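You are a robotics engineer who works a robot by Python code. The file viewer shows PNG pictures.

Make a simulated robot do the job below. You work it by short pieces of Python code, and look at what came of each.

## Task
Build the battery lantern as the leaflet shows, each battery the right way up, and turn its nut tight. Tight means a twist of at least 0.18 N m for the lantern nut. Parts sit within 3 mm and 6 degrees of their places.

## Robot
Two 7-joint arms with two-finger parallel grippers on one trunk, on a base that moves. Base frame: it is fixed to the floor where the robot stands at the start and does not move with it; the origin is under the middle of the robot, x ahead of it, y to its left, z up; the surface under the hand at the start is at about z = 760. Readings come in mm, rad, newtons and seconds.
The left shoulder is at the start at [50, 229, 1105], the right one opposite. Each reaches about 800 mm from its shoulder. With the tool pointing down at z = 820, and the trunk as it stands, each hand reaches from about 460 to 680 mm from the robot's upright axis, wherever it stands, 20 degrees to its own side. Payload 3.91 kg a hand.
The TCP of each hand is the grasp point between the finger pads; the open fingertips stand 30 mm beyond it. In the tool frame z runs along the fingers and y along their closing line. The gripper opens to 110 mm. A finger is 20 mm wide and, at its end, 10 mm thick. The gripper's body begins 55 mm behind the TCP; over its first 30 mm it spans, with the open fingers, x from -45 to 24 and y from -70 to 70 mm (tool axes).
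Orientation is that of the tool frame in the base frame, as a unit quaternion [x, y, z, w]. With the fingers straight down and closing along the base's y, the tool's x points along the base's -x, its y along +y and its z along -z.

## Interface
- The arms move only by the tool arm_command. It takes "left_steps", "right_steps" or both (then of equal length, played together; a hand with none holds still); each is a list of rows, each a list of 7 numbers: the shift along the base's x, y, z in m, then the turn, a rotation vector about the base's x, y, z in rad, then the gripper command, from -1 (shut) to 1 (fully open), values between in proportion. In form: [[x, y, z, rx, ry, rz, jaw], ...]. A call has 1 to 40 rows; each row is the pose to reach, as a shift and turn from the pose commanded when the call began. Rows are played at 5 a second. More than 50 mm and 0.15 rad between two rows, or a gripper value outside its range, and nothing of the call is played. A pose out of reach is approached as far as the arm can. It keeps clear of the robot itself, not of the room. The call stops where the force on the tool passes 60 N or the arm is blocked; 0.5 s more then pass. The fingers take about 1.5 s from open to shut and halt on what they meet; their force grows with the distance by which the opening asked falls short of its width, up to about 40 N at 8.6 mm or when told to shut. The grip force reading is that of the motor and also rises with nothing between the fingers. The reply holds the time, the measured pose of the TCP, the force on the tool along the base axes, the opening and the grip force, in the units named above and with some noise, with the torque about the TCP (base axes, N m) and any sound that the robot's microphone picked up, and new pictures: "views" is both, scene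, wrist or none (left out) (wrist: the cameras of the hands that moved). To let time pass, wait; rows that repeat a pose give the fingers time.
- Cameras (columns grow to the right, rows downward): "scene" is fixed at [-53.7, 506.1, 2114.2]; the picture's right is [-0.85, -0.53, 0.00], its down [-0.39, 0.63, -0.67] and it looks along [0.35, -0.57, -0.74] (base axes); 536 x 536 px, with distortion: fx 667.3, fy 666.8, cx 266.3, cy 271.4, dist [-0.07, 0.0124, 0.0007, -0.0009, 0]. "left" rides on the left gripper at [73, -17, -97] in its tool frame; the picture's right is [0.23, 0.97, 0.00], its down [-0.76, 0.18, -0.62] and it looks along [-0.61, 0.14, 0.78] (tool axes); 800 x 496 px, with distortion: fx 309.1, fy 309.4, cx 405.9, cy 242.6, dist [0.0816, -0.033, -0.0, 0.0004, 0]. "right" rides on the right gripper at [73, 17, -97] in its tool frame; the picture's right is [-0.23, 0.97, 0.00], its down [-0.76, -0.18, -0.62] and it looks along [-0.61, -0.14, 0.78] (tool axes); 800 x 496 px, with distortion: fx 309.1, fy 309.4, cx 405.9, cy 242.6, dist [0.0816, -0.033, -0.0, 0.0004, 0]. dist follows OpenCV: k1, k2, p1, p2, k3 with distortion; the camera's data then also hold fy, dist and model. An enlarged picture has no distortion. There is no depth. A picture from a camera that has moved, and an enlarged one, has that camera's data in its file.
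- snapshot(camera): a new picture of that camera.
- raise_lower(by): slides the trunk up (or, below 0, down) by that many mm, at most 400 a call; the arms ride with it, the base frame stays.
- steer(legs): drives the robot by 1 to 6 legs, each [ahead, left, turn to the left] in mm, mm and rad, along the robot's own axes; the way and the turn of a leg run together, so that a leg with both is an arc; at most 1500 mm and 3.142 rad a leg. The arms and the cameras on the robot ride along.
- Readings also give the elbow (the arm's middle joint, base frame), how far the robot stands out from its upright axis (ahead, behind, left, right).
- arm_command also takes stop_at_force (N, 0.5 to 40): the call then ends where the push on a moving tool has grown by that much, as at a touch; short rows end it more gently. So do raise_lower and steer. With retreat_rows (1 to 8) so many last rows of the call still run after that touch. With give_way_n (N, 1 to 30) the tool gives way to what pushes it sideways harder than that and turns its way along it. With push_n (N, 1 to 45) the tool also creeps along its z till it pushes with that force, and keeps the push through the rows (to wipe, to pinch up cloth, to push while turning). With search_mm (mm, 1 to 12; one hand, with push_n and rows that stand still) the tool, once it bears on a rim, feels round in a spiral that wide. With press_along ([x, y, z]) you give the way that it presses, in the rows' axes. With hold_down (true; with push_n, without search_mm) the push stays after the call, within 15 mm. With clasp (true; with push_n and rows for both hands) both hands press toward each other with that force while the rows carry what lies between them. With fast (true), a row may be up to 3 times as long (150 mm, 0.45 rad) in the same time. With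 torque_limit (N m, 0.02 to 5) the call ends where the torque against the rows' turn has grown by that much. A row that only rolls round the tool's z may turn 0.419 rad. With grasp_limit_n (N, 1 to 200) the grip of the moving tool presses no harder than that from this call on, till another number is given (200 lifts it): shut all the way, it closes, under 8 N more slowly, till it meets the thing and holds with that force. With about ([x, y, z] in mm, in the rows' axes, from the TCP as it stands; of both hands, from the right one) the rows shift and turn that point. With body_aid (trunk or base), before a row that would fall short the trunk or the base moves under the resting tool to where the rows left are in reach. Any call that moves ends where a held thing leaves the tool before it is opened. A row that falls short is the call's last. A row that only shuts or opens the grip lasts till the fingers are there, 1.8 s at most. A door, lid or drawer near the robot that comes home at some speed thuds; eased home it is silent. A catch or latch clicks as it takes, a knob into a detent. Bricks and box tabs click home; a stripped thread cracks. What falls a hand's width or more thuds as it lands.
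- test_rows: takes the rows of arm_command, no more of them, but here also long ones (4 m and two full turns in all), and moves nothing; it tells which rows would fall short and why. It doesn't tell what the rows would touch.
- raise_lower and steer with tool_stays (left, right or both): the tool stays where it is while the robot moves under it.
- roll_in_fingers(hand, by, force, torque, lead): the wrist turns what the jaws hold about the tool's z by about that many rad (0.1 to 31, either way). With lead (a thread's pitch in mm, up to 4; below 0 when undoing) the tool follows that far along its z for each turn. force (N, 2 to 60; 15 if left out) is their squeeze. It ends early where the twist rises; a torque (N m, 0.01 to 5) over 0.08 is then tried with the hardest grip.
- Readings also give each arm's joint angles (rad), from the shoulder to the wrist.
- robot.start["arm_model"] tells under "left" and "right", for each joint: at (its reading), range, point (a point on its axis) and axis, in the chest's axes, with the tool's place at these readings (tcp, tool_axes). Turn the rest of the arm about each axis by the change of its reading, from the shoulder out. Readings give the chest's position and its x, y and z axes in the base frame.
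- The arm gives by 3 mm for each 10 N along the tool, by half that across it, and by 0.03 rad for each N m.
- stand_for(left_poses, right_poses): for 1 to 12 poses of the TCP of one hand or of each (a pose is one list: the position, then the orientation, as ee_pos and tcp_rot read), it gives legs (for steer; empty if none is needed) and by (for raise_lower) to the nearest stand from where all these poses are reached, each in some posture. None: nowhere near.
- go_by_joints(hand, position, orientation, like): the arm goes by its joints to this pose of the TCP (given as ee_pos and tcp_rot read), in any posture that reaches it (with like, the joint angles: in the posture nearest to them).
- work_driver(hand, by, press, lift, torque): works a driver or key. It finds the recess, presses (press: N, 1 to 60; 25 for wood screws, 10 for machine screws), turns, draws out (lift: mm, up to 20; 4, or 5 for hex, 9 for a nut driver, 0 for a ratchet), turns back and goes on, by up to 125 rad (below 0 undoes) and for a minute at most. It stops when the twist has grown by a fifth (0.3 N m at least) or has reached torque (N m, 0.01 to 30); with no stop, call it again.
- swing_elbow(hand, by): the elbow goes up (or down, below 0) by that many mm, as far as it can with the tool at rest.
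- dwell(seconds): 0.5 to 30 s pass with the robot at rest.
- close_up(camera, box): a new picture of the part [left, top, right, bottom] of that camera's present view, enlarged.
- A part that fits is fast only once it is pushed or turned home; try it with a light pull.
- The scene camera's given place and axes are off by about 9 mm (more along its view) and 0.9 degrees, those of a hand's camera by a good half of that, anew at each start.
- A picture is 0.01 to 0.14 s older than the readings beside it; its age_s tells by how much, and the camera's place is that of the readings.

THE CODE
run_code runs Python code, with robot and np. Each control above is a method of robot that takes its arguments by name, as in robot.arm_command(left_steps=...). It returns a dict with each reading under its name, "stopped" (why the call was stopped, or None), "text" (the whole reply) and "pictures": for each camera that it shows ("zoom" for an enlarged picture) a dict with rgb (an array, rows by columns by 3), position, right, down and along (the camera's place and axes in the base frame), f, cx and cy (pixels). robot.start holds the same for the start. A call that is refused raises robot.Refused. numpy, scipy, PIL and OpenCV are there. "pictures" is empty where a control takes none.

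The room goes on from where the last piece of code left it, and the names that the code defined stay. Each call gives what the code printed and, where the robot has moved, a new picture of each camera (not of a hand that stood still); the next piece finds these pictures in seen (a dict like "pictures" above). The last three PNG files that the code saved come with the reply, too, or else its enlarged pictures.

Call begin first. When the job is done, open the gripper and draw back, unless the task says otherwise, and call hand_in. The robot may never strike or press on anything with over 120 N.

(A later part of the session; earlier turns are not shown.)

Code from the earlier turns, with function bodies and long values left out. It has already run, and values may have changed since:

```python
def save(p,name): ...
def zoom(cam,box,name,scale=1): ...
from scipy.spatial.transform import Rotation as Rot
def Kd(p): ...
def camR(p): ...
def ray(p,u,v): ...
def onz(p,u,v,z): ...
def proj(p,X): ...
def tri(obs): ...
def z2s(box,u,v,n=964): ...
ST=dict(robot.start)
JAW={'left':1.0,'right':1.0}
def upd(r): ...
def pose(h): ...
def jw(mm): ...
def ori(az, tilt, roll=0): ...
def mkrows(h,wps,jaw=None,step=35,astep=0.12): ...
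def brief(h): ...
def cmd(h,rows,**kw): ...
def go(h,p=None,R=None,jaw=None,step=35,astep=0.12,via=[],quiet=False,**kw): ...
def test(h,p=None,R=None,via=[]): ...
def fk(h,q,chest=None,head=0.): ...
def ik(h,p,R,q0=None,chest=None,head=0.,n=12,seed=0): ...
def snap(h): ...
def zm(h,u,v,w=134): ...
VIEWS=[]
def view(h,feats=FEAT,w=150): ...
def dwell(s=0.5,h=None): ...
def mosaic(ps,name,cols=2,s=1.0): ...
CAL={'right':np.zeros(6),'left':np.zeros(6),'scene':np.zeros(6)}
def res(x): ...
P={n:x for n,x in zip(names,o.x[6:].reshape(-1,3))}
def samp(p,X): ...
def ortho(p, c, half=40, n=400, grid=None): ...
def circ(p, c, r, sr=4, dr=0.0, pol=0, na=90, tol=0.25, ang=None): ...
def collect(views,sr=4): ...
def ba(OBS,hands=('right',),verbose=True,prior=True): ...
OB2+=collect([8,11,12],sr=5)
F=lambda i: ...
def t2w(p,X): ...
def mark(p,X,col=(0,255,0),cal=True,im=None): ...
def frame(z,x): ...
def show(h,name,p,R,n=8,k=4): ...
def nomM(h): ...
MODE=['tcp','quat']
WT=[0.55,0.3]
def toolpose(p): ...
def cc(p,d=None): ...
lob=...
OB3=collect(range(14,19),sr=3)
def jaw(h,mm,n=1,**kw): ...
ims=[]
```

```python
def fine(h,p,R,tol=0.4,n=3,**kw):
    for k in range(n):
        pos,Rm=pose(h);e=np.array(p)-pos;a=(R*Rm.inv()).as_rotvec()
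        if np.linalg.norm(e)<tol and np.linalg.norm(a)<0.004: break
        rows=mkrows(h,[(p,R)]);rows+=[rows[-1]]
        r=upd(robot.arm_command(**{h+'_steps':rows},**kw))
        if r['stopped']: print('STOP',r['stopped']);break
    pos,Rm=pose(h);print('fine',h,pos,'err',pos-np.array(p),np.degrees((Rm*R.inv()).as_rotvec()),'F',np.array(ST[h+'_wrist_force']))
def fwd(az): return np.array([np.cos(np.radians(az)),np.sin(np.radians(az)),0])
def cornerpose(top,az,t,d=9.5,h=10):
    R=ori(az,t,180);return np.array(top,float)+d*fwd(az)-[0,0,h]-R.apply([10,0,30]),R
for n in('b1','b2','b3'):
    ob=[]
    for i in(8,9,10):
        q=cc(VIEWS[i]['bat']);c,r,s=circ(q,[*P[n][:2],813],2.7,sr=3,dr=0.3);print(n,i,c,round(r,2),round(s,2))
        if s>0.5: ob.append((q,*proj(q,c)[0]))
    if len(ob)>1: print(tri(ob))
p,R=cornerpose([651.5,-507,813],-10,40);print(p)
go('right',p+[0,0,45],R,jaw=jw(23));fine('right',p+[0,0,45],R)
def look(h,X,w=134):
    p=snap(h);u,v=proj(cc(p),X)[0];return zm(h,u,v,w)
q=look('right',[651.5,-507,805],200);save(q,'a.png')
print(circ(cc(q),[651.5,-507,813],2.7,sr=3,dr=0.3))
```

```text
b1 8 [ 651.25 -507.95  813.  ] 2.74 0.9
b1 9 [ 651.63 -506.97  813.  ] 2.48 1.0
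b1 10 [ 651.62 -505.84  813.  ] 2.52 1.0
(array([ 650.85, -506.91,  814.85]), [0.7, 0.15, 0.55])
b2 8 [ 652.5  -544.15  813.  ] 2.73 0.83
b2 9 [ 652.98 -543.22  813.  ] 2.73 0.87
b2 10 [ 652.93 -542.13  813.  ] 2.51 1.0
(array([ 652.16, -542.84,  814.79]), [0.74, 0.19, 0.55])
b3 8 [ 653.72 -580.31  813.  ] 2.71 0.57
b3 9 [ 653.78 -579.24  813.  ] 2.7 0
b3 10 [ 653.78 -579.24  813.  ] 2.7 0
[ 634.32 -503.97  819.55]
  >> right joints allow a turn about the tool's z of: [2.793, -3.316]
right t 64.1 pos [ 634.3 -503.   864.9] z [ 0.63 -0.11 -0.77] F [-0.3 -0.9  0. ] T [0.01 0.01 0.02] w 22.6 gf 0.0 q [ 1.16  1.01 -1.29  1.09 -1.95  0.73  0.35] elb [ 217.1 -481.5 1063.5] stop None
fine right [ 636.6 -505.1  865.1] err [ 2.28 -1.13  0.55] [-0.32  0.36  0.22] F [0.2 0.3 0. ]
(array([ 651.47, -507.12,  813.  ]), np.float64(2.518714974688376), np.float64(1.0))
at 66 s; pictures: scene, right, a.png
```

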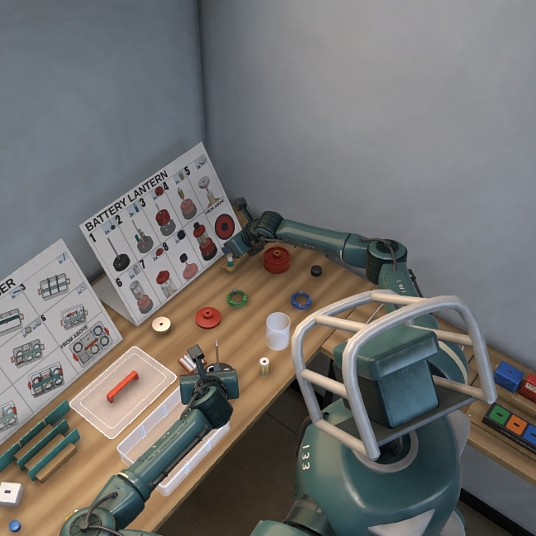

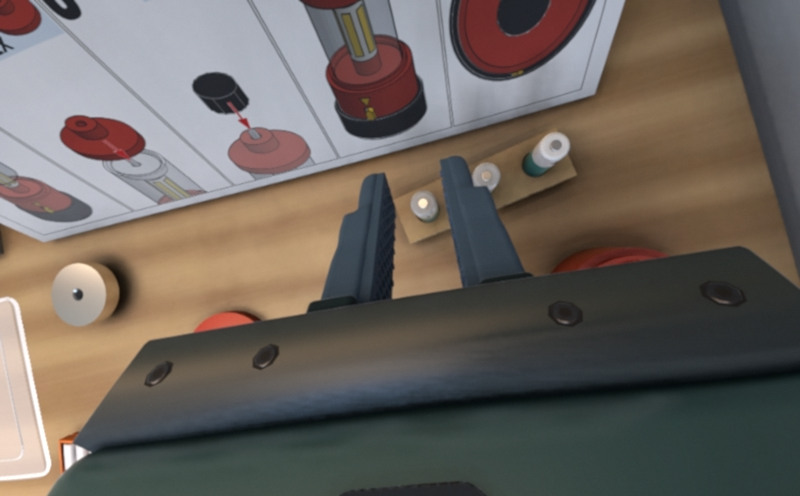

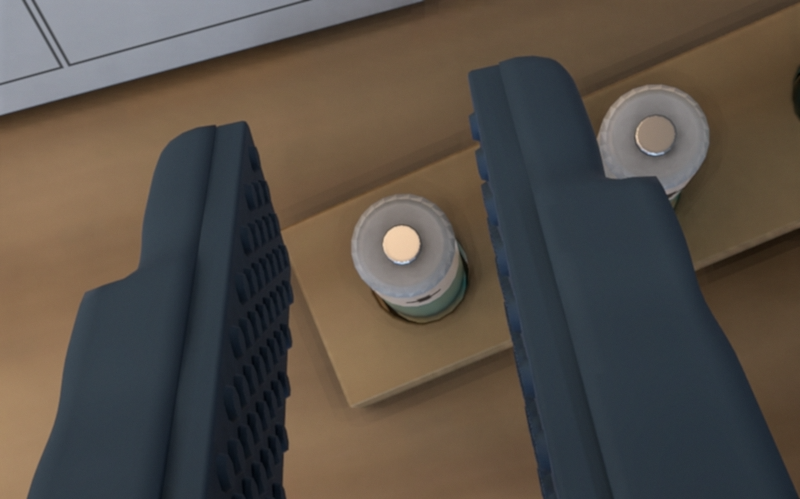

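```python
def step(h,d,rv=(0,0,0),n=1,hold=0,**kw):
    rows=[[*(np.array(d,float)*(i+1)/n/1000),*(np.array(rv,float)*(i+1)/n),JAW[h]] for i in range(n)]
    rows=[[float(x) for x in r] for r in rows];rows+=[rows[-1]]*hold
    return upd(robot.arm_command(**{h+'_steps':rows},**kw))
p0=pose('right')[0]
dwell(1.0);print('dwell',pose('right')[0]-p0)
for d in[(-1,0,0)]*4+[(1,0,0)]*4+[(0,1,0)]*3+[(0,-1,0)]*3:
    step('right',d,hold=1);print(d,pose('right')[0]-p0,ST['time_s'])
dwell(1.0);print('dwell',pose('right')[0]-p0)
```

```text
dwell [ 0.   0.1 -0.2]
(-1, 0, 0) [-1.4 -0.4 -1.2] 67.5
(-1, 0, 0) [-1.4 -0.5 -1.3] 68.0
(-1, 0, 0) [-3.6  0.9 -0.6] 68.5
(-1, 0, 0) [-3.6  0.8 -0.7] 69.0
(1, 0, 0) [-3.5  0.8 -0.6] 69.5
(1, 0, 0) [-2.9  1.  -0.6] 70.0
(1, 0, 0) [-1.9  0.9 -0.3] 70.6
(1, 0, 0) [-0.4  2.5  1.1] 71.0
(0, 1, 0) [-0.6  1.9 -0.4] 71.7
(0, 1, 0) [0.3 3.8 0. ] 72.2
(0, 1, 0) [-0.1  5.5  0.1] 72.7
(0, -1, 0) [-0.9  3.8  1.9] 73.3
(0, -1, 0) [0.  1.4 0.1] 74.0
(0, -1, 0) [0.5 1.  0.3] 74.7
dwell [0.2 1.2 0.4]
at 76 s; pictures: scene
```

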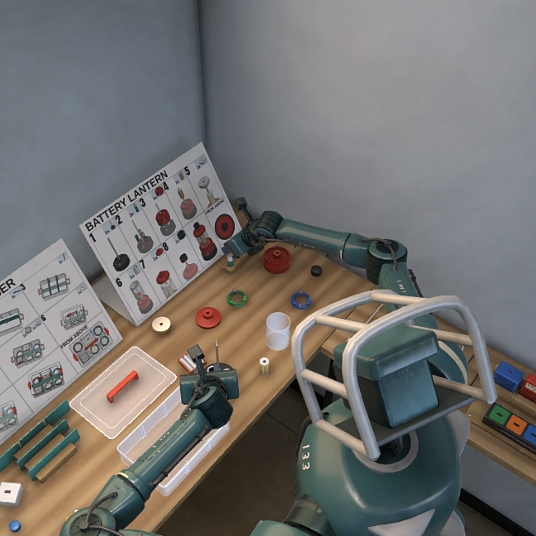

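```python
def fine(h,p,R,tol=0.7,n=8,g=0.6,quiet=False,**kw):
    for k in range(n):
        pos,Rm=pose(h);e=np.array(p)-pos;a=(R*Rm.inv()).as_rotvec()
        if np.linalg.norm(e)<tol and np.linalg.norm(a)<0.008: break
        r=step(h,e*g,a*g,hold=1,**kw)
        if r['stopped']: print('STOP',r['stopped']);break
    pos,Rm=pose(h)
    if not quiet: print('fine',h,k,pos,'err',pos-np.array(p),np.degrees((Rm*R.inv()).as_rotvec()),'F',np.array(ST[h+'_wrist_force']))
p,R=cornerpose([651.2,-507,813.5],-10,40)
go('right',p+[0,0,26],R);fine('right',p+[0,0,26],R)
go('right',p,R,step=8,stop_at_force=6);fine('right',p,R)
q=look('right',[651.5,-507,805],200)
c=circ(cc(q),[651.2,-507,814.5],2.55,sr=3,dr=0.2);print(c)
def w2t(p,X):
    o,Rt=toolpose(p);return (np.array(X,float)-o)@Rt
print(w2t(q,c[0]));save(q,'a.png')
```

```text
>> right joints allow a turn about the tool's z of: [2.793, -3.316]
right t 76.3 pos [ 632.  -504.6  846.6] z [ 0.64 -0.11 -0.76] F [-0.4  0.9 -0.2] T [0.03 0.01 0.02] w 22.6 gf 0.1 q [ 1.12  1.   -1.29  1.07 -1.96  0.69  0.35] elb [ 218.8 -476.4 1057.1] stop None
fine right 1 [ 633.9 -504.   845.6] err [-0.12 -0.03 -0.45] [ 0.08 -0.19 -0.35] F [0.  0.7 0.6]
  >> right joints allow a turn about the tool's z of: [2.793, -3.316]
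right t 78.3 pos [ 633.8 -504.6  820.9] z [ 0.64 -0.11 -0.76] F [-0.3 -0.7  1.1] T [-0.01  0.02  0.  ] w 22.6 gf 0.1 q [ 1.08  0.96 -1.29  1.01 -1.96  0.64  0.33] elb [ 223.5 -471.7 1046.3] stop None
fine right 5 [ 634.4 -503.9  820. ] err [ 0.38  0.07 -0.05] [-0.02 -0.03 -0.02] F [ 1.2 -0.6 -0.3]
(array([ 650.75, -507.18,  814.5 ]), np.float64(2.489014769386608), np.float64(1.0))
[ 9.16 -0.36 14.54]
at 81 s; pictures: scene, right, a.png
```

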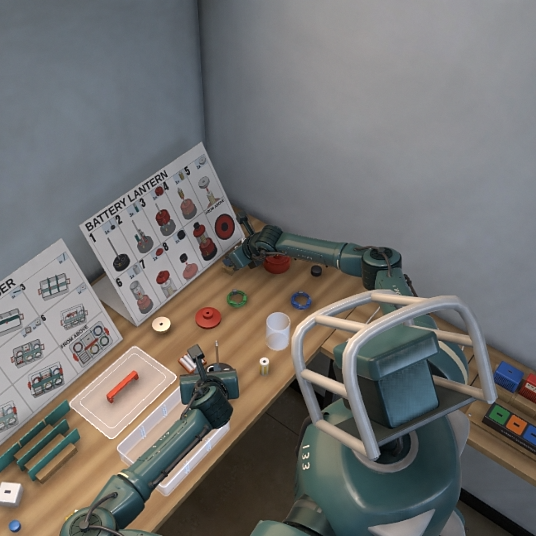

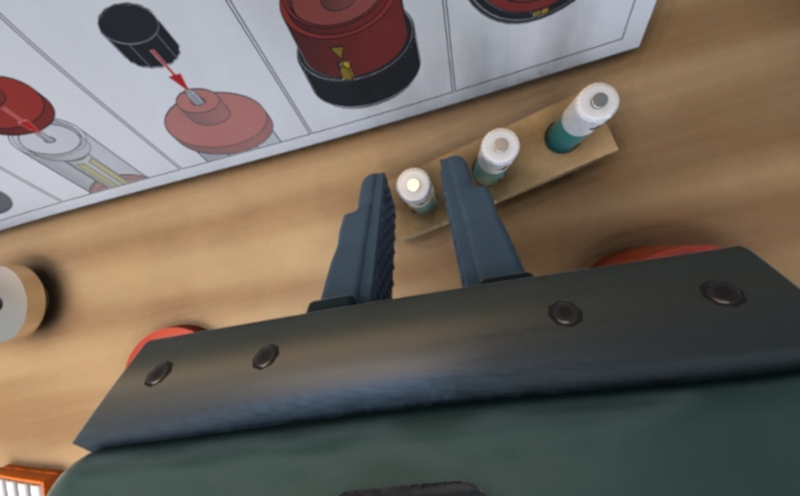

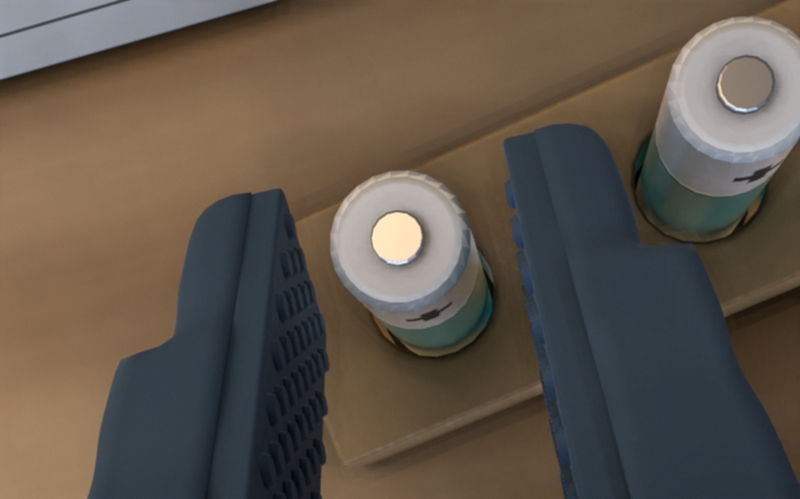

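```python
jaw('right',0,grasp_limit_n=25);dwell(0.5,'right')
q0=look('right',[651.5,-507,805],200)
c=circ(cc(q0),[651.2,-507,814.5],2.55,sr=3,dr=0.2);print(c,w2t(q0,c[0]))
BT=w2t(q0,c[0]);BU=toolpose(q0)[1].T@[0,0,1]
r=step('right',[0,0,30],n=6,stop_at_force=8);brief('right')
r=step('right',[0,0,50],n=2);brief('right')
p=snap('right');q=look('right',t2w(p,BT-9*BU),200)
c=circ(cc(q),t2w(q,BT),2.55,sr=3,dr=0.2);print(c,w2t(q,c[0]))
mosaic([q0,q],'a.png')
```

```text
>> right joints allow a turn about the tool's z of: [2.793, -3.316]
right t 81.9 pos [ 635.6 -504.1  820.1] z [ 0.63 -0.11 -0.77] F [ 1.3  0.  -0.6] T [0.02 0.   0.  ] w 12.8 gf 23.7 q [ 1.08  0.96 -1.29  1.   -1.96  0.64  0.33] elb [ 224.1 -471.5 1043.9] stop None
right t 82.4 pos [ 635.6 -504.1  820.1] z [ 0.63 -0.11 -0.77] F [ 0.8 -0.2 -1.2] T [0.03 0.01 0.01] w 12.8 gf 23.1 q [ 1.08  0.96 -1.29  1.   -1.96  0.64  0.33] elb [ 224.1 -471.5 1043.9] stop None
(array([ 651.76, -506.65,  814.5 ]), np.float64(2.4711993373517966), np.float64(1.0)) [10.08 -0.4  14.09]
right t 84.1 pos [ 634.  -505.1  849.6] z [ 0.63 -0.11 -0.77] F [ 0.1 -0.4 -0.1] T [-0.04  0.02 -0.01] w 12.8 gf 23.5 q [ 1.12  0.99 -1.28  1.06 -1.96  0.7   0.34] elb [ 217.8 -478.  1054.8] stop None
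right t 84.8 pos [ 635.2 -503.8  900.1] z [ 0.64 -0.11 -0.76] F [-0.4 -0.1 -0.6] T [-0.02 -0.01  0.02] w 12.8 gf 23.2 q [ 1.2   1.03 -1.25  1.13 -1.96  0.82  0.34] elb [ 217.4 -485.3 1072.6] stop None
(array([ 652.36, -506.45,  895.28]), np.float64(2.475060345017878), np.float64(1.0)) [10.09 -0.4  14.09]
at 85 s; pictures: scene, right, a.png
```

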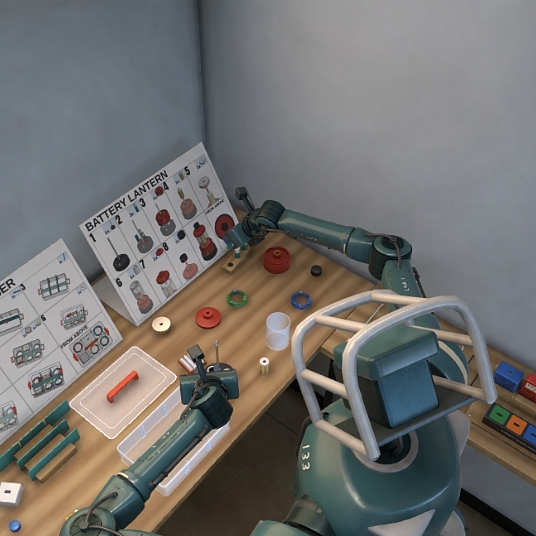

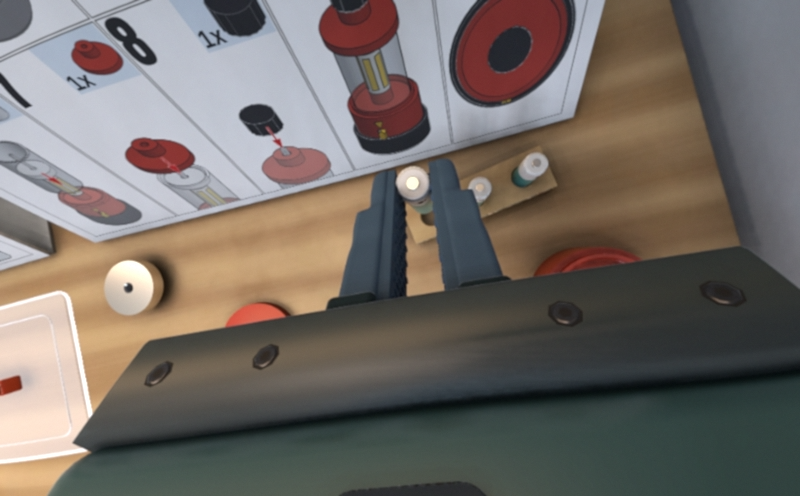

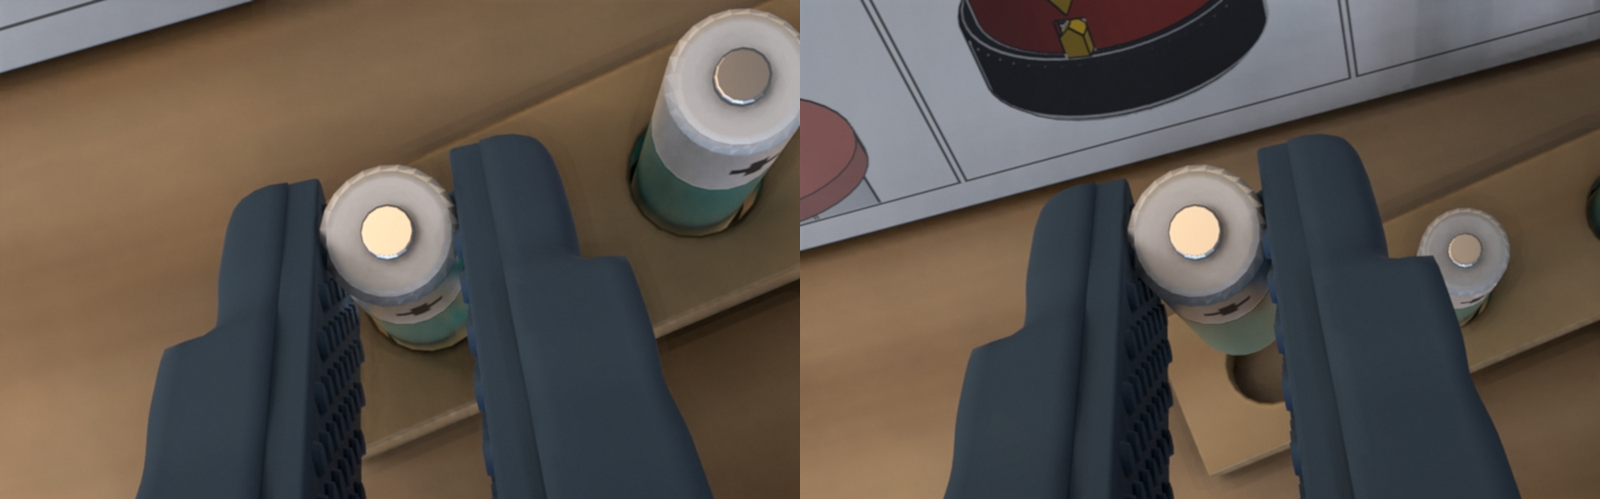

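```python
def batbottom(q,BT,BU,az,L=49.8,sr=2):
    c,r,s=circ(cc(q),t2w(q,BT-L*BU),6.9,sr=sr,dr=0.0,ang=(az+180-65,az+180+35),na=40)
    return c,r,s
qq=cc(q);c0=t2w(q,BT-49.8*BU)
ims=[ortho(qq,c0,16,480,[7.1]),ortho(qq,t2w(q,BT-1.3*BU),16,480,[7.1,2.5])];mosaic(ims,'a.png')
BB=BT-50.5*BU;print(BT,BB)
def heldpose(Xt,X,R): return np.array(X,float)-R.apply(Xt)
R=ori(135,40,180);p=heldpose(BB,P['w2']+[0,0,10],R);print(p)
via=[([570,-390,930],ori(50,40,180)),([540,-250,900],R)]
test('right',p-[0,0,35],R,via=via+[(p,R)])
```

```text
[10.08 -0.4  14.09] [-22.43  -0.36  52.73]
[ 501.57 -202.12  862.73]
every row is in reach
at 85 s; pictures: scene, a.png
```

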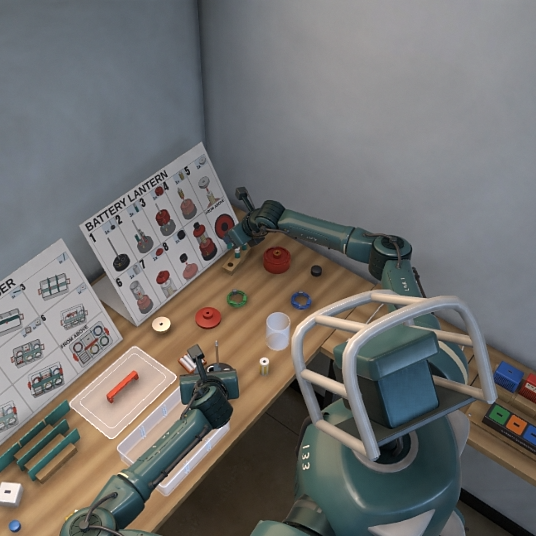

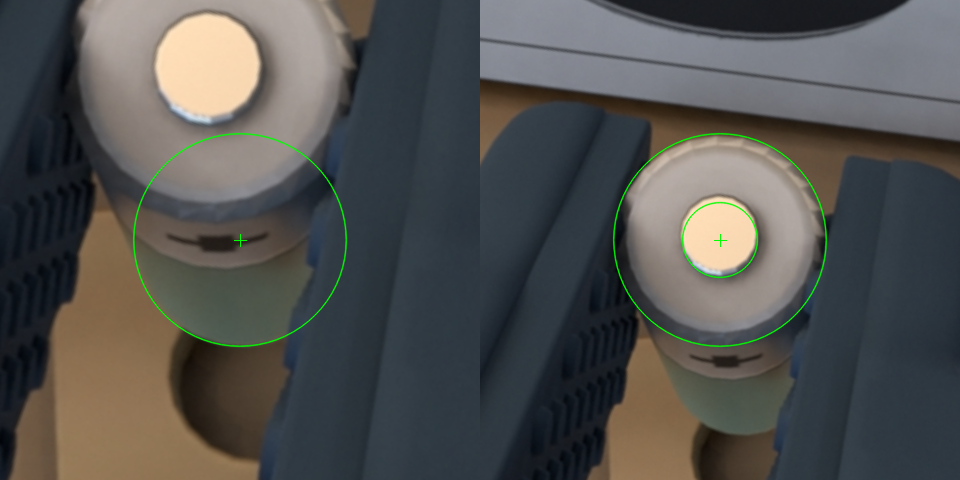

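```python
go('right',[540,-250,900],R,via=via[:1],astep=0.13)
go('right',p+[8,-8,12],R,step=20)
go('right',p,R,step=8,stop_at_force=5);fine('right',p,R)
def rings(q,names=('w1','w2','teal'),sr=2.5):
    out={}
    for n in names:
        c,r,s=circ(cc(q),P[n],11.6,sr=sr,pol=1);print('  ',q['hand'],n,c,round(r,2),round(s,2),'off',c-P[n]);out[n]=(c,s)
    return out
q=look('right',P['w2'],230);ql=look('left',P['w2']+[0,0,15],140)
rings(q);rings(ql)
print('bottom',t2w(q,BB))
mosaic([q,mark(ql,t2w(q,[BB,BT]))],'a.png')
```

```text
>> right joints allow a turn about the tool's z of: [5.236, -0.873]
right t 89.5 pos [ 539.  -248.6  897.9] z [-0.45  0.45 -0.77] F [-0.4 -0.8  0. ] T [-0.01 -0.03  0.  ] w 12.8 gf 23.4 q [ 1.33  0.49 -1.25  0.65 -1.29  1.92 -2.13] elb [ 326.7 -358.2 1067.7] stop None
  >> right joints allow a turn about the tool's z of: [5.061, -1.047]
right t 90.5 pos [ 509.4 -210.1  876.5] z [-0.46  0.45 -0.76] F [ 0.1 -0.1 -0.4] T [ 0.   -0.01  0.  ] w 12.8 gf 23.6 q [ 1.23  0.56 -1.23  0.93 -1.25  1.82 -1.96] elb [ 309.5 -376.6 1046.3] stop None
  >> right joints allow a turn about the tool's z of: [5.061, -1.047]
right t 91.7 pos [ 502.1 -203.9  862.8] z [-0.45  0.46 -0.76] F [-0.4  0.5 -0.9] T [ 0.   -0.01  0.04] w 12.8 gf 23.4 q [ 1.19  0.58 -1.23  0.99 -1.25  1.77 -1.93] elb [ 302.  -383.  1036.2] stop None
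fine right 7 [ 501.5 -202.9  862.5] err [-0.07 -0.78 -0.23] [-0.04  0.02 -0.15] F [ 0.   0.3 -0.6]
   right w1 [ 455.98 -203.3   797.99] 11.61 0.61 off [-0.04 -0.56  0.  ]
   right w2 [ 489.52 -191.23  797.92] 11.52 0.36 off [ 0.03 -0.67  0.  ]
   right teal [ 462.12 -168.15  797.86] 11.43 0.73 off [-0.01 -0.47  0.  ]
   left w1 [ 455.85 -202.87  797.99] 11.62 0.82 off [-0.16 -0.13  0.  ]
   left w2 [ 489.32 -190.64  797.92] 11.61 0.8 off [-0.17 -0.08  0.  ]
   left teal [ 461.95 -167.79  797.86] 11.52 0.53 off [-0.18 -0.12  0.  ]
bottom [ 489.69 -191.38  807.31]
at 97 s; pictures: scene, right, a.png
```

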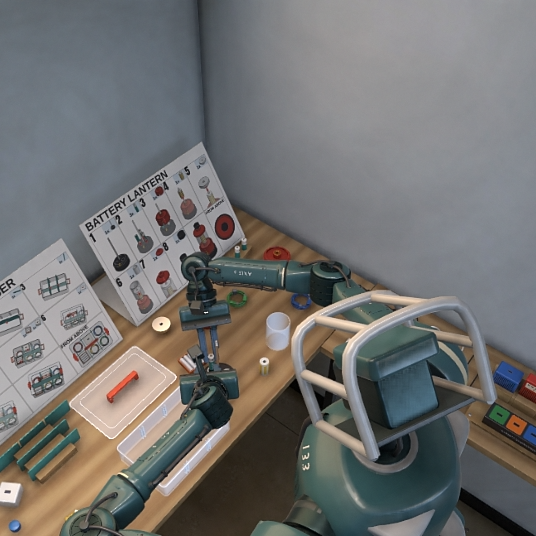

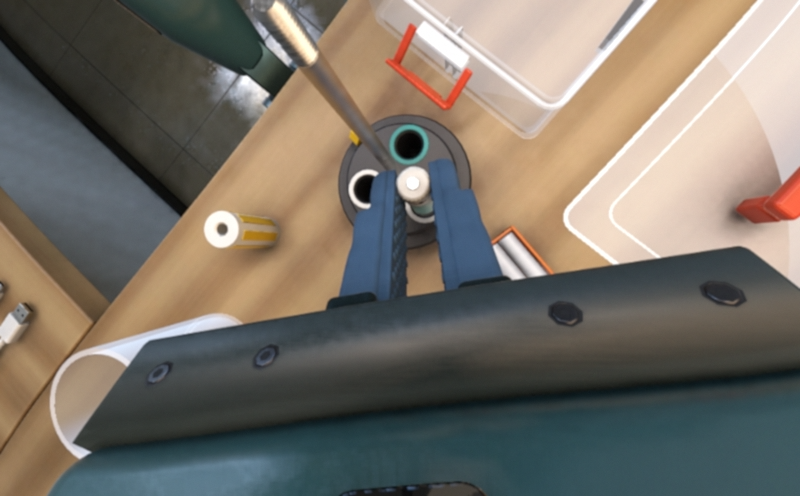

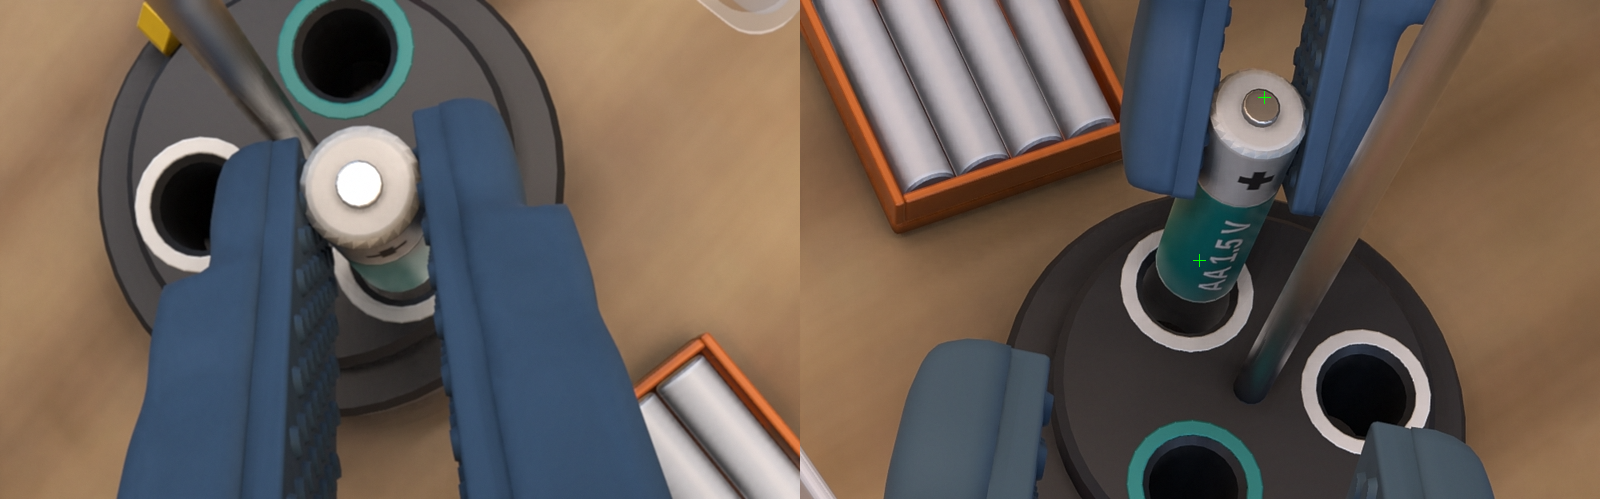

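```python
r=step('right',[0,0,-15],n=8,stop_at_force=5);brief('right')
if not r['stopped']:
    r=step('right',[0,0,-15],n=8,stop_at_force=5);brief('right')
q=look('right',P['w2'],230);ql=look('left',P['w2']+[0,0,15],140)
rings(ql);print('bottom',t2w(q,BB))
mosaic([q,mark(ql,t2w(q,[BB,BT]))],'a.png')
```

```text
right t 98.5 pos [ 500.8 -203.5  846.3] z [-0.45  0.46 -0.77] F [ 0.1 -1.2  0.6] T [ 0.   -0.02  0.02] w 12.8 gf 23.4 q [ 1.17  0.56 -1.24  0.97 -1.27  1.75 -1.96] elb [ 303.6 -378.2 1029.2] stop None
right t 100.5 pos [ 500.8 -201.8  830.8] z [-0.45  0.46 -0.77] F [-0.9  0.8  0. ] T [0.01 0.04 0.01] w 12.8 gf 23.1 q [ 1.15  0.55 -1.25  0.94 -1.28  1.74 -1.99] elb [ 303.3 -374.  1025.9] stop None
   left w1 [ 455.85 -202.86  797.99] 11.61 0.82 off [-0.17 -0.13  0.  ]
   left w2 [ 489.37 -190.7   797.92] 11.66 0.47 off [-0.12 -0.14  0.  ]
   left teal [ 461.92 -167.79  797.86] 11.51 0.53 off [-0.21 -0.12  0.  ]
bottom [ 488.95 -190.4   775.63]
at 101 s; pictures: scene, right, a.png
```

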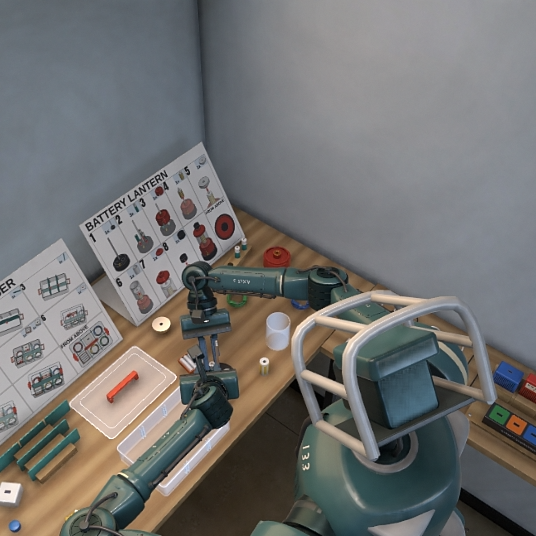

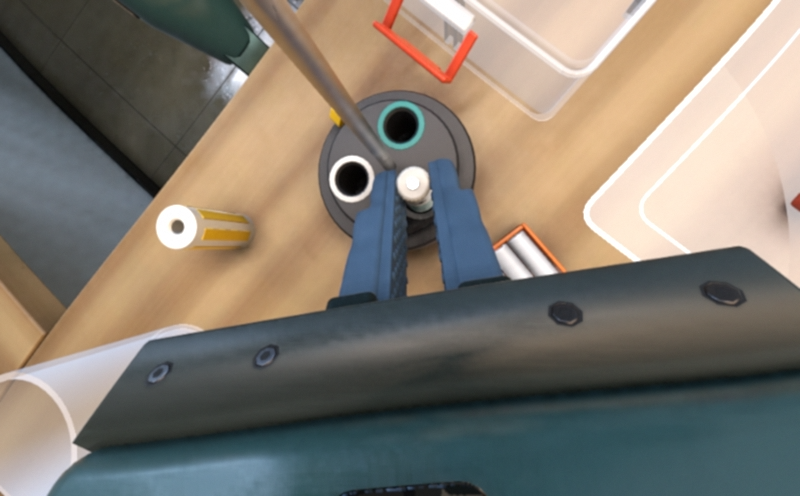

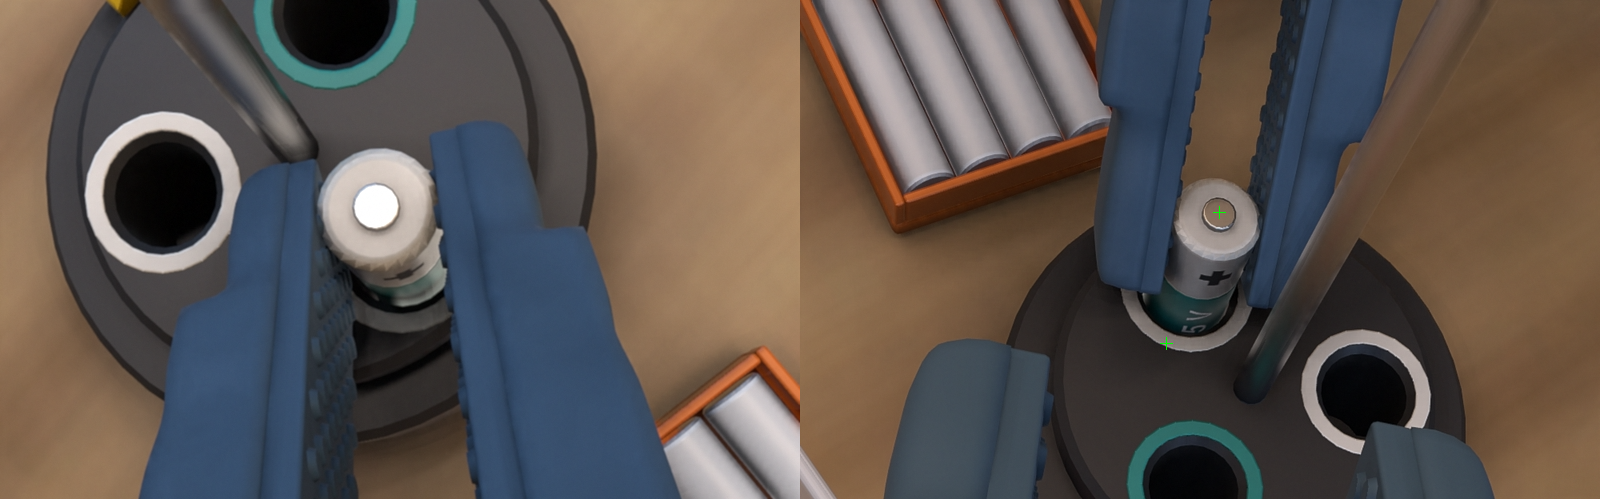

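```python
r=step('right',[0,0,-1.5],n=2,stop_at_force=4);brief('right')
jaw('right',21);dwell(0.5)
pos,R=pose('right')
go('right',pos-fwd(135)*15+[0,0,25],R,step=10)
q=look('right',P['w2']+[0,0,10],200);ql=look('left',P['w2']+[0,0,15],140)
ob=[]
for k in(q,ql):
    c,r,s=circ(cc(k),[*P['w2'][:2],818],2.5,sr=5,dr=0.2);print(c,r,s);ob.append((cc(k),*proj(cc(k),c)[0]))
print(tri(ob))
mosaic([q,ql],'a.png')
```

```text
right t 101.2 pos [ 501.4 -201.8  831. ] z [-0.45  0.46 -0.77] F [-0.6  0.2  0.2] T [ 0.02 -0.01  0.  ] w 12.8 gf 23.5 q [ 1.15  0.55 -1.25  0.94 -1.28  1.74 -1.99] elb [ 304.2 -374.1 1020.7] stop None
  >> right joints allow a turn about the tool's z of: [5.061, -0.873]
right t 101.8 pos [ 501.4 -201.8  830.8] z [-0.46  0.45 -0.77] F [ 0.3 -0.4  0.3] T [-0.01  0.    0.  ] w 20.8 gf 0.0 q [ 1.15  0.54 -1.25  0.93 -1.28  1.74 -2.  ] elb [ 302.9 -374.7 1023. ] stop None
  >> right joints allow a turn about the tool's z of: [5.061, -0.873]
right t 103.3 pos [ 511.7 -212.7  854.5] z [-0.46  0.45 -0.77] F [-0.5  0.3 -0.1] T [-0.02  0.   -0.03] w 20.8 gf 0.1 q [ 1.2   0.54 -1.24  0.89 -1.27  1.8  -2.01] elb [ 310.4 -373.8 1033.2] stop None
[ 489.09 -190.53  818.  ] 2.4833720020461865 1.0
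[ 488.81 -190.44  818.  ] 2.7111574304327286 0.9888888888888889
(array([ 488.95, -190.53,  817.7 ]), [0.08, 0.08])
at 103 s; pictures: scene, right, a.png
```

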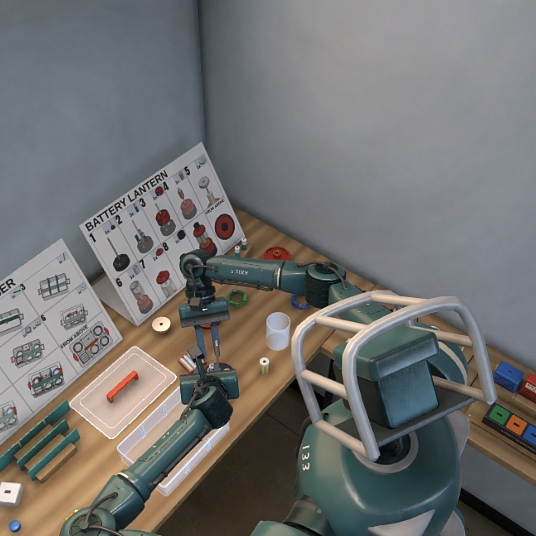

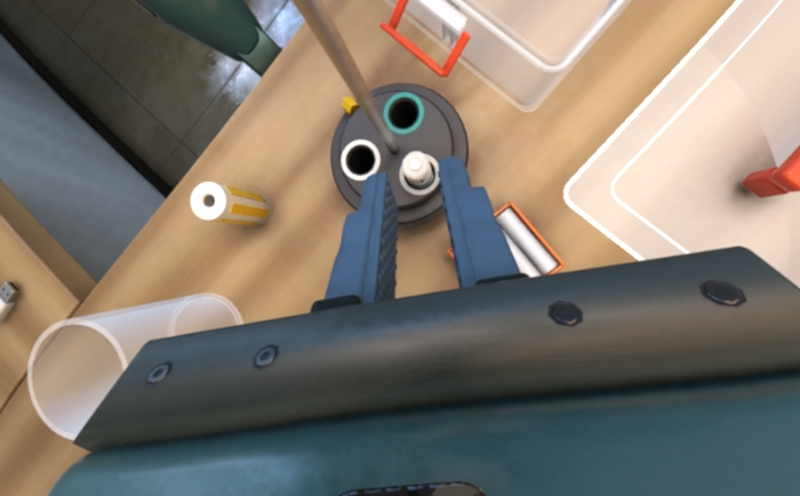

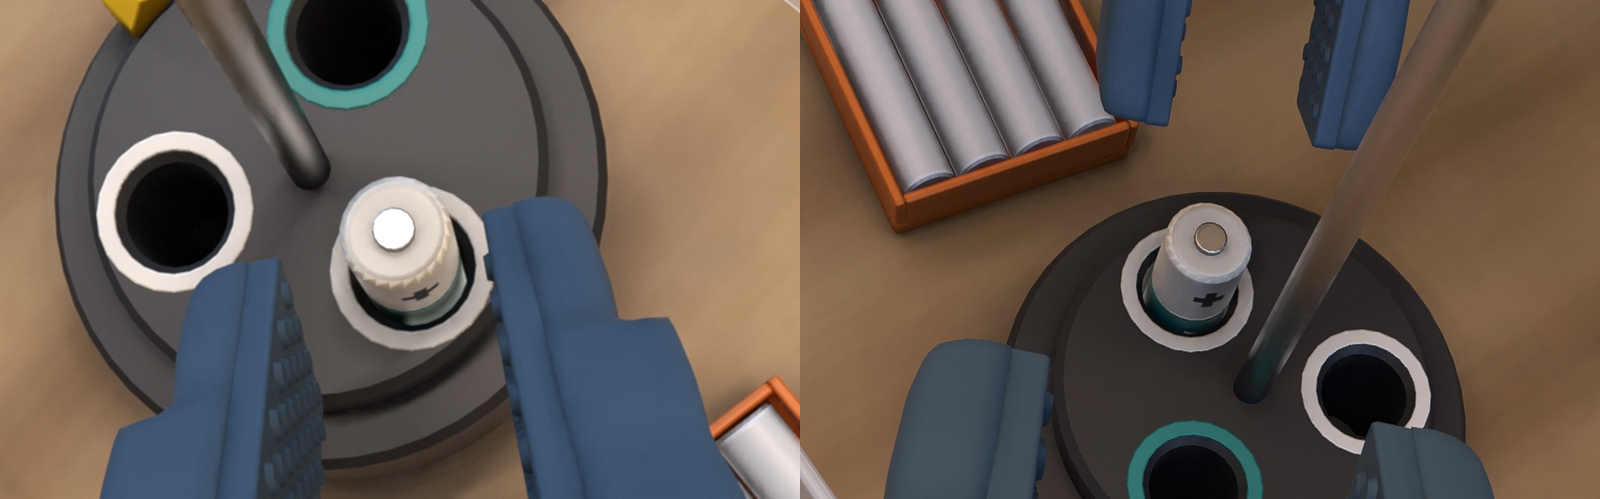

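```python
def pickbat(xy,az,h=10,d=9.5,via=[]):
    global BT,BU,BB
    top=np.array([*xy,813.5]);p,R=cornerpose(top,az,40,d,h)
    go('right',p+[0,0,32],R,jaw=jw(22),via=via,astep=0.13);fine('right',p+[0,0,32],R,tol=1.0)
    q=look('right',top-[0,0,8],200);c,r,s=circ(cc(q),top+[0,0,1],2.5,sr=4,dr=0.2);print('nub',c,r,s)
    assert s>0.7
    top[:2]=c[:2];p,R=cornerpose(top,az,40,d,h)
    r=go('right',p,R,step=8,stop_at_force=6);assert not r['stopped'];fine('right',p,R)
    q=look('right',top-[0,0,8],200);c,r,s=circ(cc(q),top+[0,0,1],2.5,sr=3,dr=0.2);e=w2t(q,c);print('nub in tool',e,s)
    assert abs(e[1])<1.5
    jaw('right',0,grasp_limit_n=25);dwell(0.5)
    q0=look('right',top-[0,0,8],200);c,r,s=circ(cc(q0),top+[0,0,1],2.5,sr=3,dr=0.2)
    BT=w2t(q0,c);BU=toolpose(q0)[1].T@[0,0,1];BB=BT-50.5*BU;print('BT',BT)
    r=step('right',[0,0,30],n=6,stop_at_force=8);assert not r['stopped']
    step('right',[0,0,50],n=2);brief('right')
    p=snap('right');q=look('right',t2w(p,BT-9*BU),200);qq=cc(q)
    mosaic([ortho(qq,t2w(q,BT-49.8*BU),16,480,[7.1]),ortho(qq,t2w(q,BT),16,480,[2.5])],'a.png')
go('right',[540,-260,900],ori(130,40,180))
pickbat([652.3,-543],-10,via=[([575,-400,920],ori(45,40,180))])
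```

```text
>> right joints allow a turn about the tool's z of: [5.061, -0.873]
right t 104.3 pos [ 539.7 -258.5  900.5] z [-0.41  0.49 -0.76] F [-0.8  0.   0.1] T [ 0.02  0.02 -0.02] w 20.8 gf 0.1 q [ 1.31  0.53 -1.22  0.69 -1.27  1.9  -2.06] elb [ 316.2 -371.3 1062.2] stop None
  >> right joints allow a turn about the tool's z of: [2.967, -3.142]
right t 108.7 pos [ 635.3 -541.9  853. ] z [ 0.63 -0.11 -0.77] F [0.  0.3 0.2] T [0.05 0.01 0.03] w 21.6 gf 0.1 q [ 1.14  0.98 -1.26  0.92 -1.81  0.69  0.14] elb [ 224.5 -475.2 1056. ] stop None
fine right 7 [ 636.7 -540.2  853. ] err [ 1.58 -0.23  0.95] [0.1  0.06 0.02] F [0.  1.3 0. ]
nub [ 653.36 -543.11  814.5 ] 2.50018267830127 1.0
  >> right joints allow a turn about the tool's z of: [2.967, -3.142]
right t 114.8 pos [ 635.6 -540.4  820.2] z [ 0.64 -0.12 -0.76] F [ 0.8 -0.1  0. ] T [-0.01 -0.03  0.01] w 21.6 gf 0.0 q [ 1.08  0.94 -1.26  0.85 -1.81  0.62  0.11] elb [ 226.4 -465.6 1042.3] stop None
fine right 0 [ 635.6 -540.4  820.2] err [-0.58 -0.32  0.15] [-0.26 -0.27 -0.1 ] F [ 0.8 -0.1  0. ]
nub in tool [10.18 -0.63 14.66] 1.0
  >> right joints allow a turn about the tool's z of: [2.967, -3.142]
right t 116.2 pos [ 635.6 -540.4  820.1] z [ 0.64 -0.12 -0.76] F [ 0.3  0.1 -0.2] T [-0.01  0.01  0.  ] w 12.8 gf 23.4 q [ 1.08  0.94 -1.26  0.85 -1.81  0.62  0.11] elb [ 226.4 -465.6 1042.3] stop None
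BT [10.26 -0.4  14.59]
right t 119.2 pos [ 636.6 -540.4  901.6] z [ 0.63 -0.12 -0.76] F [ 0.2 -0.4 -0.5] T [-0.05  0.01  0.03] w 12.8 gf 23.6 q [ 1.21  1.03 -1.25  1.01 -1.85  0.78  0.18] elb [ 216.1 -486.6 1079. ] stop None
at 119 s; pictures: scene, right, a.png
```

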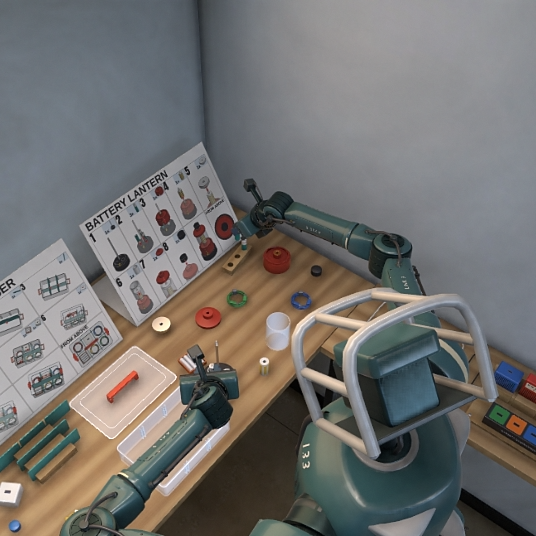

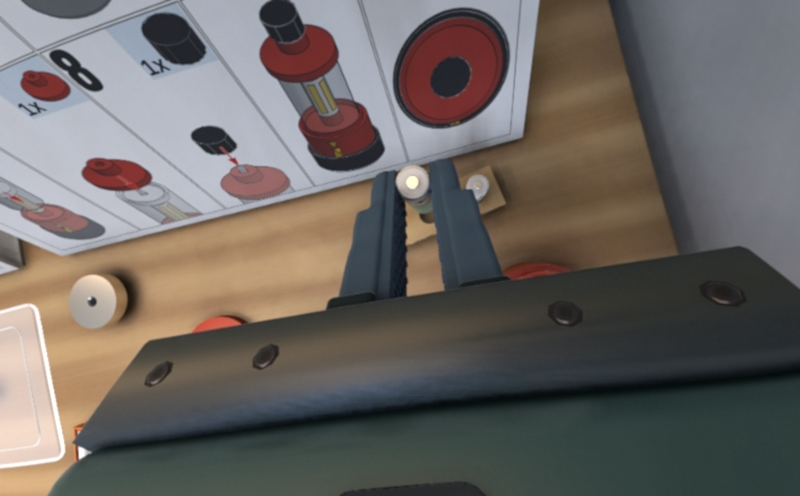

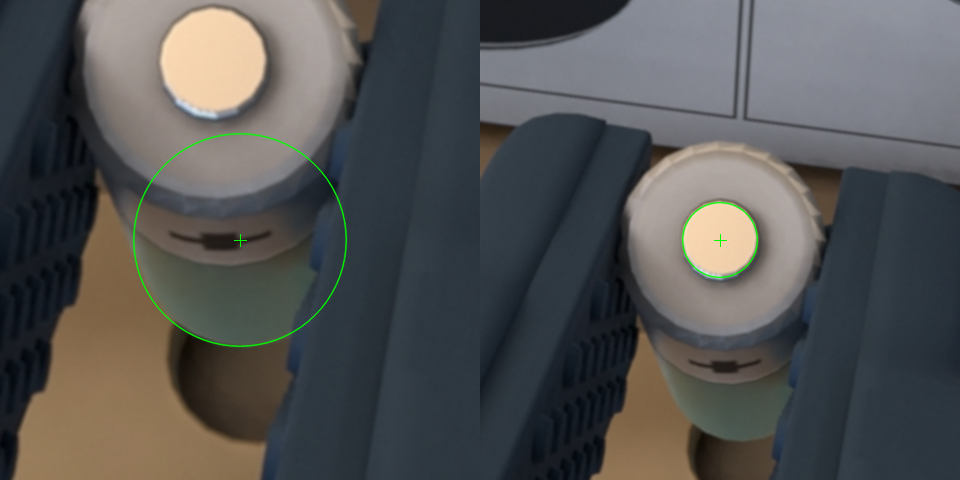

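```python
az=55;R=ori(az,40,180);p=heldpose(BB,P['w1']+[0,0,10],R);print(p)
via=[([540,-390,940],ori(35,40,180)),(p-fwd(az)*45+[0,0,65],R)]
test('right',p-[0,0,35],R,via=via+[(p,R)])
go('right',*via[1],via=via[:1],astep=0.13)
go('right',p+[0,0,12]-fwd(az)*8,R,step=20)
go('right',p,R,step=8,stop_at_force=5);fine('right',p,R)
q=look('right',P['w1'],230);ql=look('left',P['w1']+[0,0,15],140)
rings(q);rings(ql)
print('bottom',t2w(q,BB))
mosaic([q,mark(ql,t2w(q,[BB,BT]))],'a.png')
```

```text
[ 446.82 -216.99  863.07]
every row is in reach
  >> right joints allow a turn about the tool's z of: [3.316, -2.618]
right t 122.2 pos [ 419.  -255.6  926.2] z [ 0.36  0.53 -0.77] F [-0.7 -0.2 -1.3] T [-0.01  0.01 -0.01] w 12.8 gf 23.4 q [ 0.99  1.42 -1.17  2.13 -1.5   0.81 -0.36] elb [ 110.4 -531.5 1105.3] stop None
  >> right joints allow a turn about the tool's z of: [3.142, -2.618]
right t 123.3 pos [ 443.7 -220.7  875.3] z [ 0.37  0.53 -0.77] F [-0.8 -0.7  0. ] T [-0.02  0.    0.01] w 12.8 gf 23.5 q [ 1.    1.24 -1.3   2.03 -1.68  0.73 -0.27] elb [ 153.2 -517.4 1075.8] stop None
  >> right joints allow a turn about the tool's z of: [3.142, -2.793]
right t 124.3 pos [ 445.2 -216.9  863.5] z [ 0.37  0.52 -0.77] F [ 1.1  0.6 -0.1] T [-0.02  0.01  0.02] w 12.8 gf 24.0 q [ 0.98  1.22 -1.31  2.02 -1.73  0.71 -0.24] elb [ 154.5 -514.6 1067.9] stop None
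fine right 7 [ 447.5 -215.9  862.2] err [ 0.68  1.09 -0.87] [-0.12  0.   -0.04] F [-0.4  0.4  0.2]
   right w1 [ 456.47 -202.92  797.99] 11.38 0.36 off [ 0.45 -0.18  0.  ]
   right w2 [ 490.13 -190.58  797.92] 11.6 0.52 off [ 0.64 -0.02  0.  ]
   right teal [ 462.76 -167.64  797.86] 11.46 0.63 off [0.63 0.04 0.  ]
   left w1 [ 455.95 -202.63  797.99] 11.6 0.57 off [-0.07  0.1   0.  ]
   left w2 [ 489.4  -190.4   797.92] 11.61 0.79 off [-0.09  0.16  0.  ]
   left teal [ 461.98 -167.59  797.86] 11.5 1.0 off [-0.15  0.09  0.  ]
bottom [ 457.57 -201.85  806.63]
at 129 s; pictures: scene, right, a.png
```

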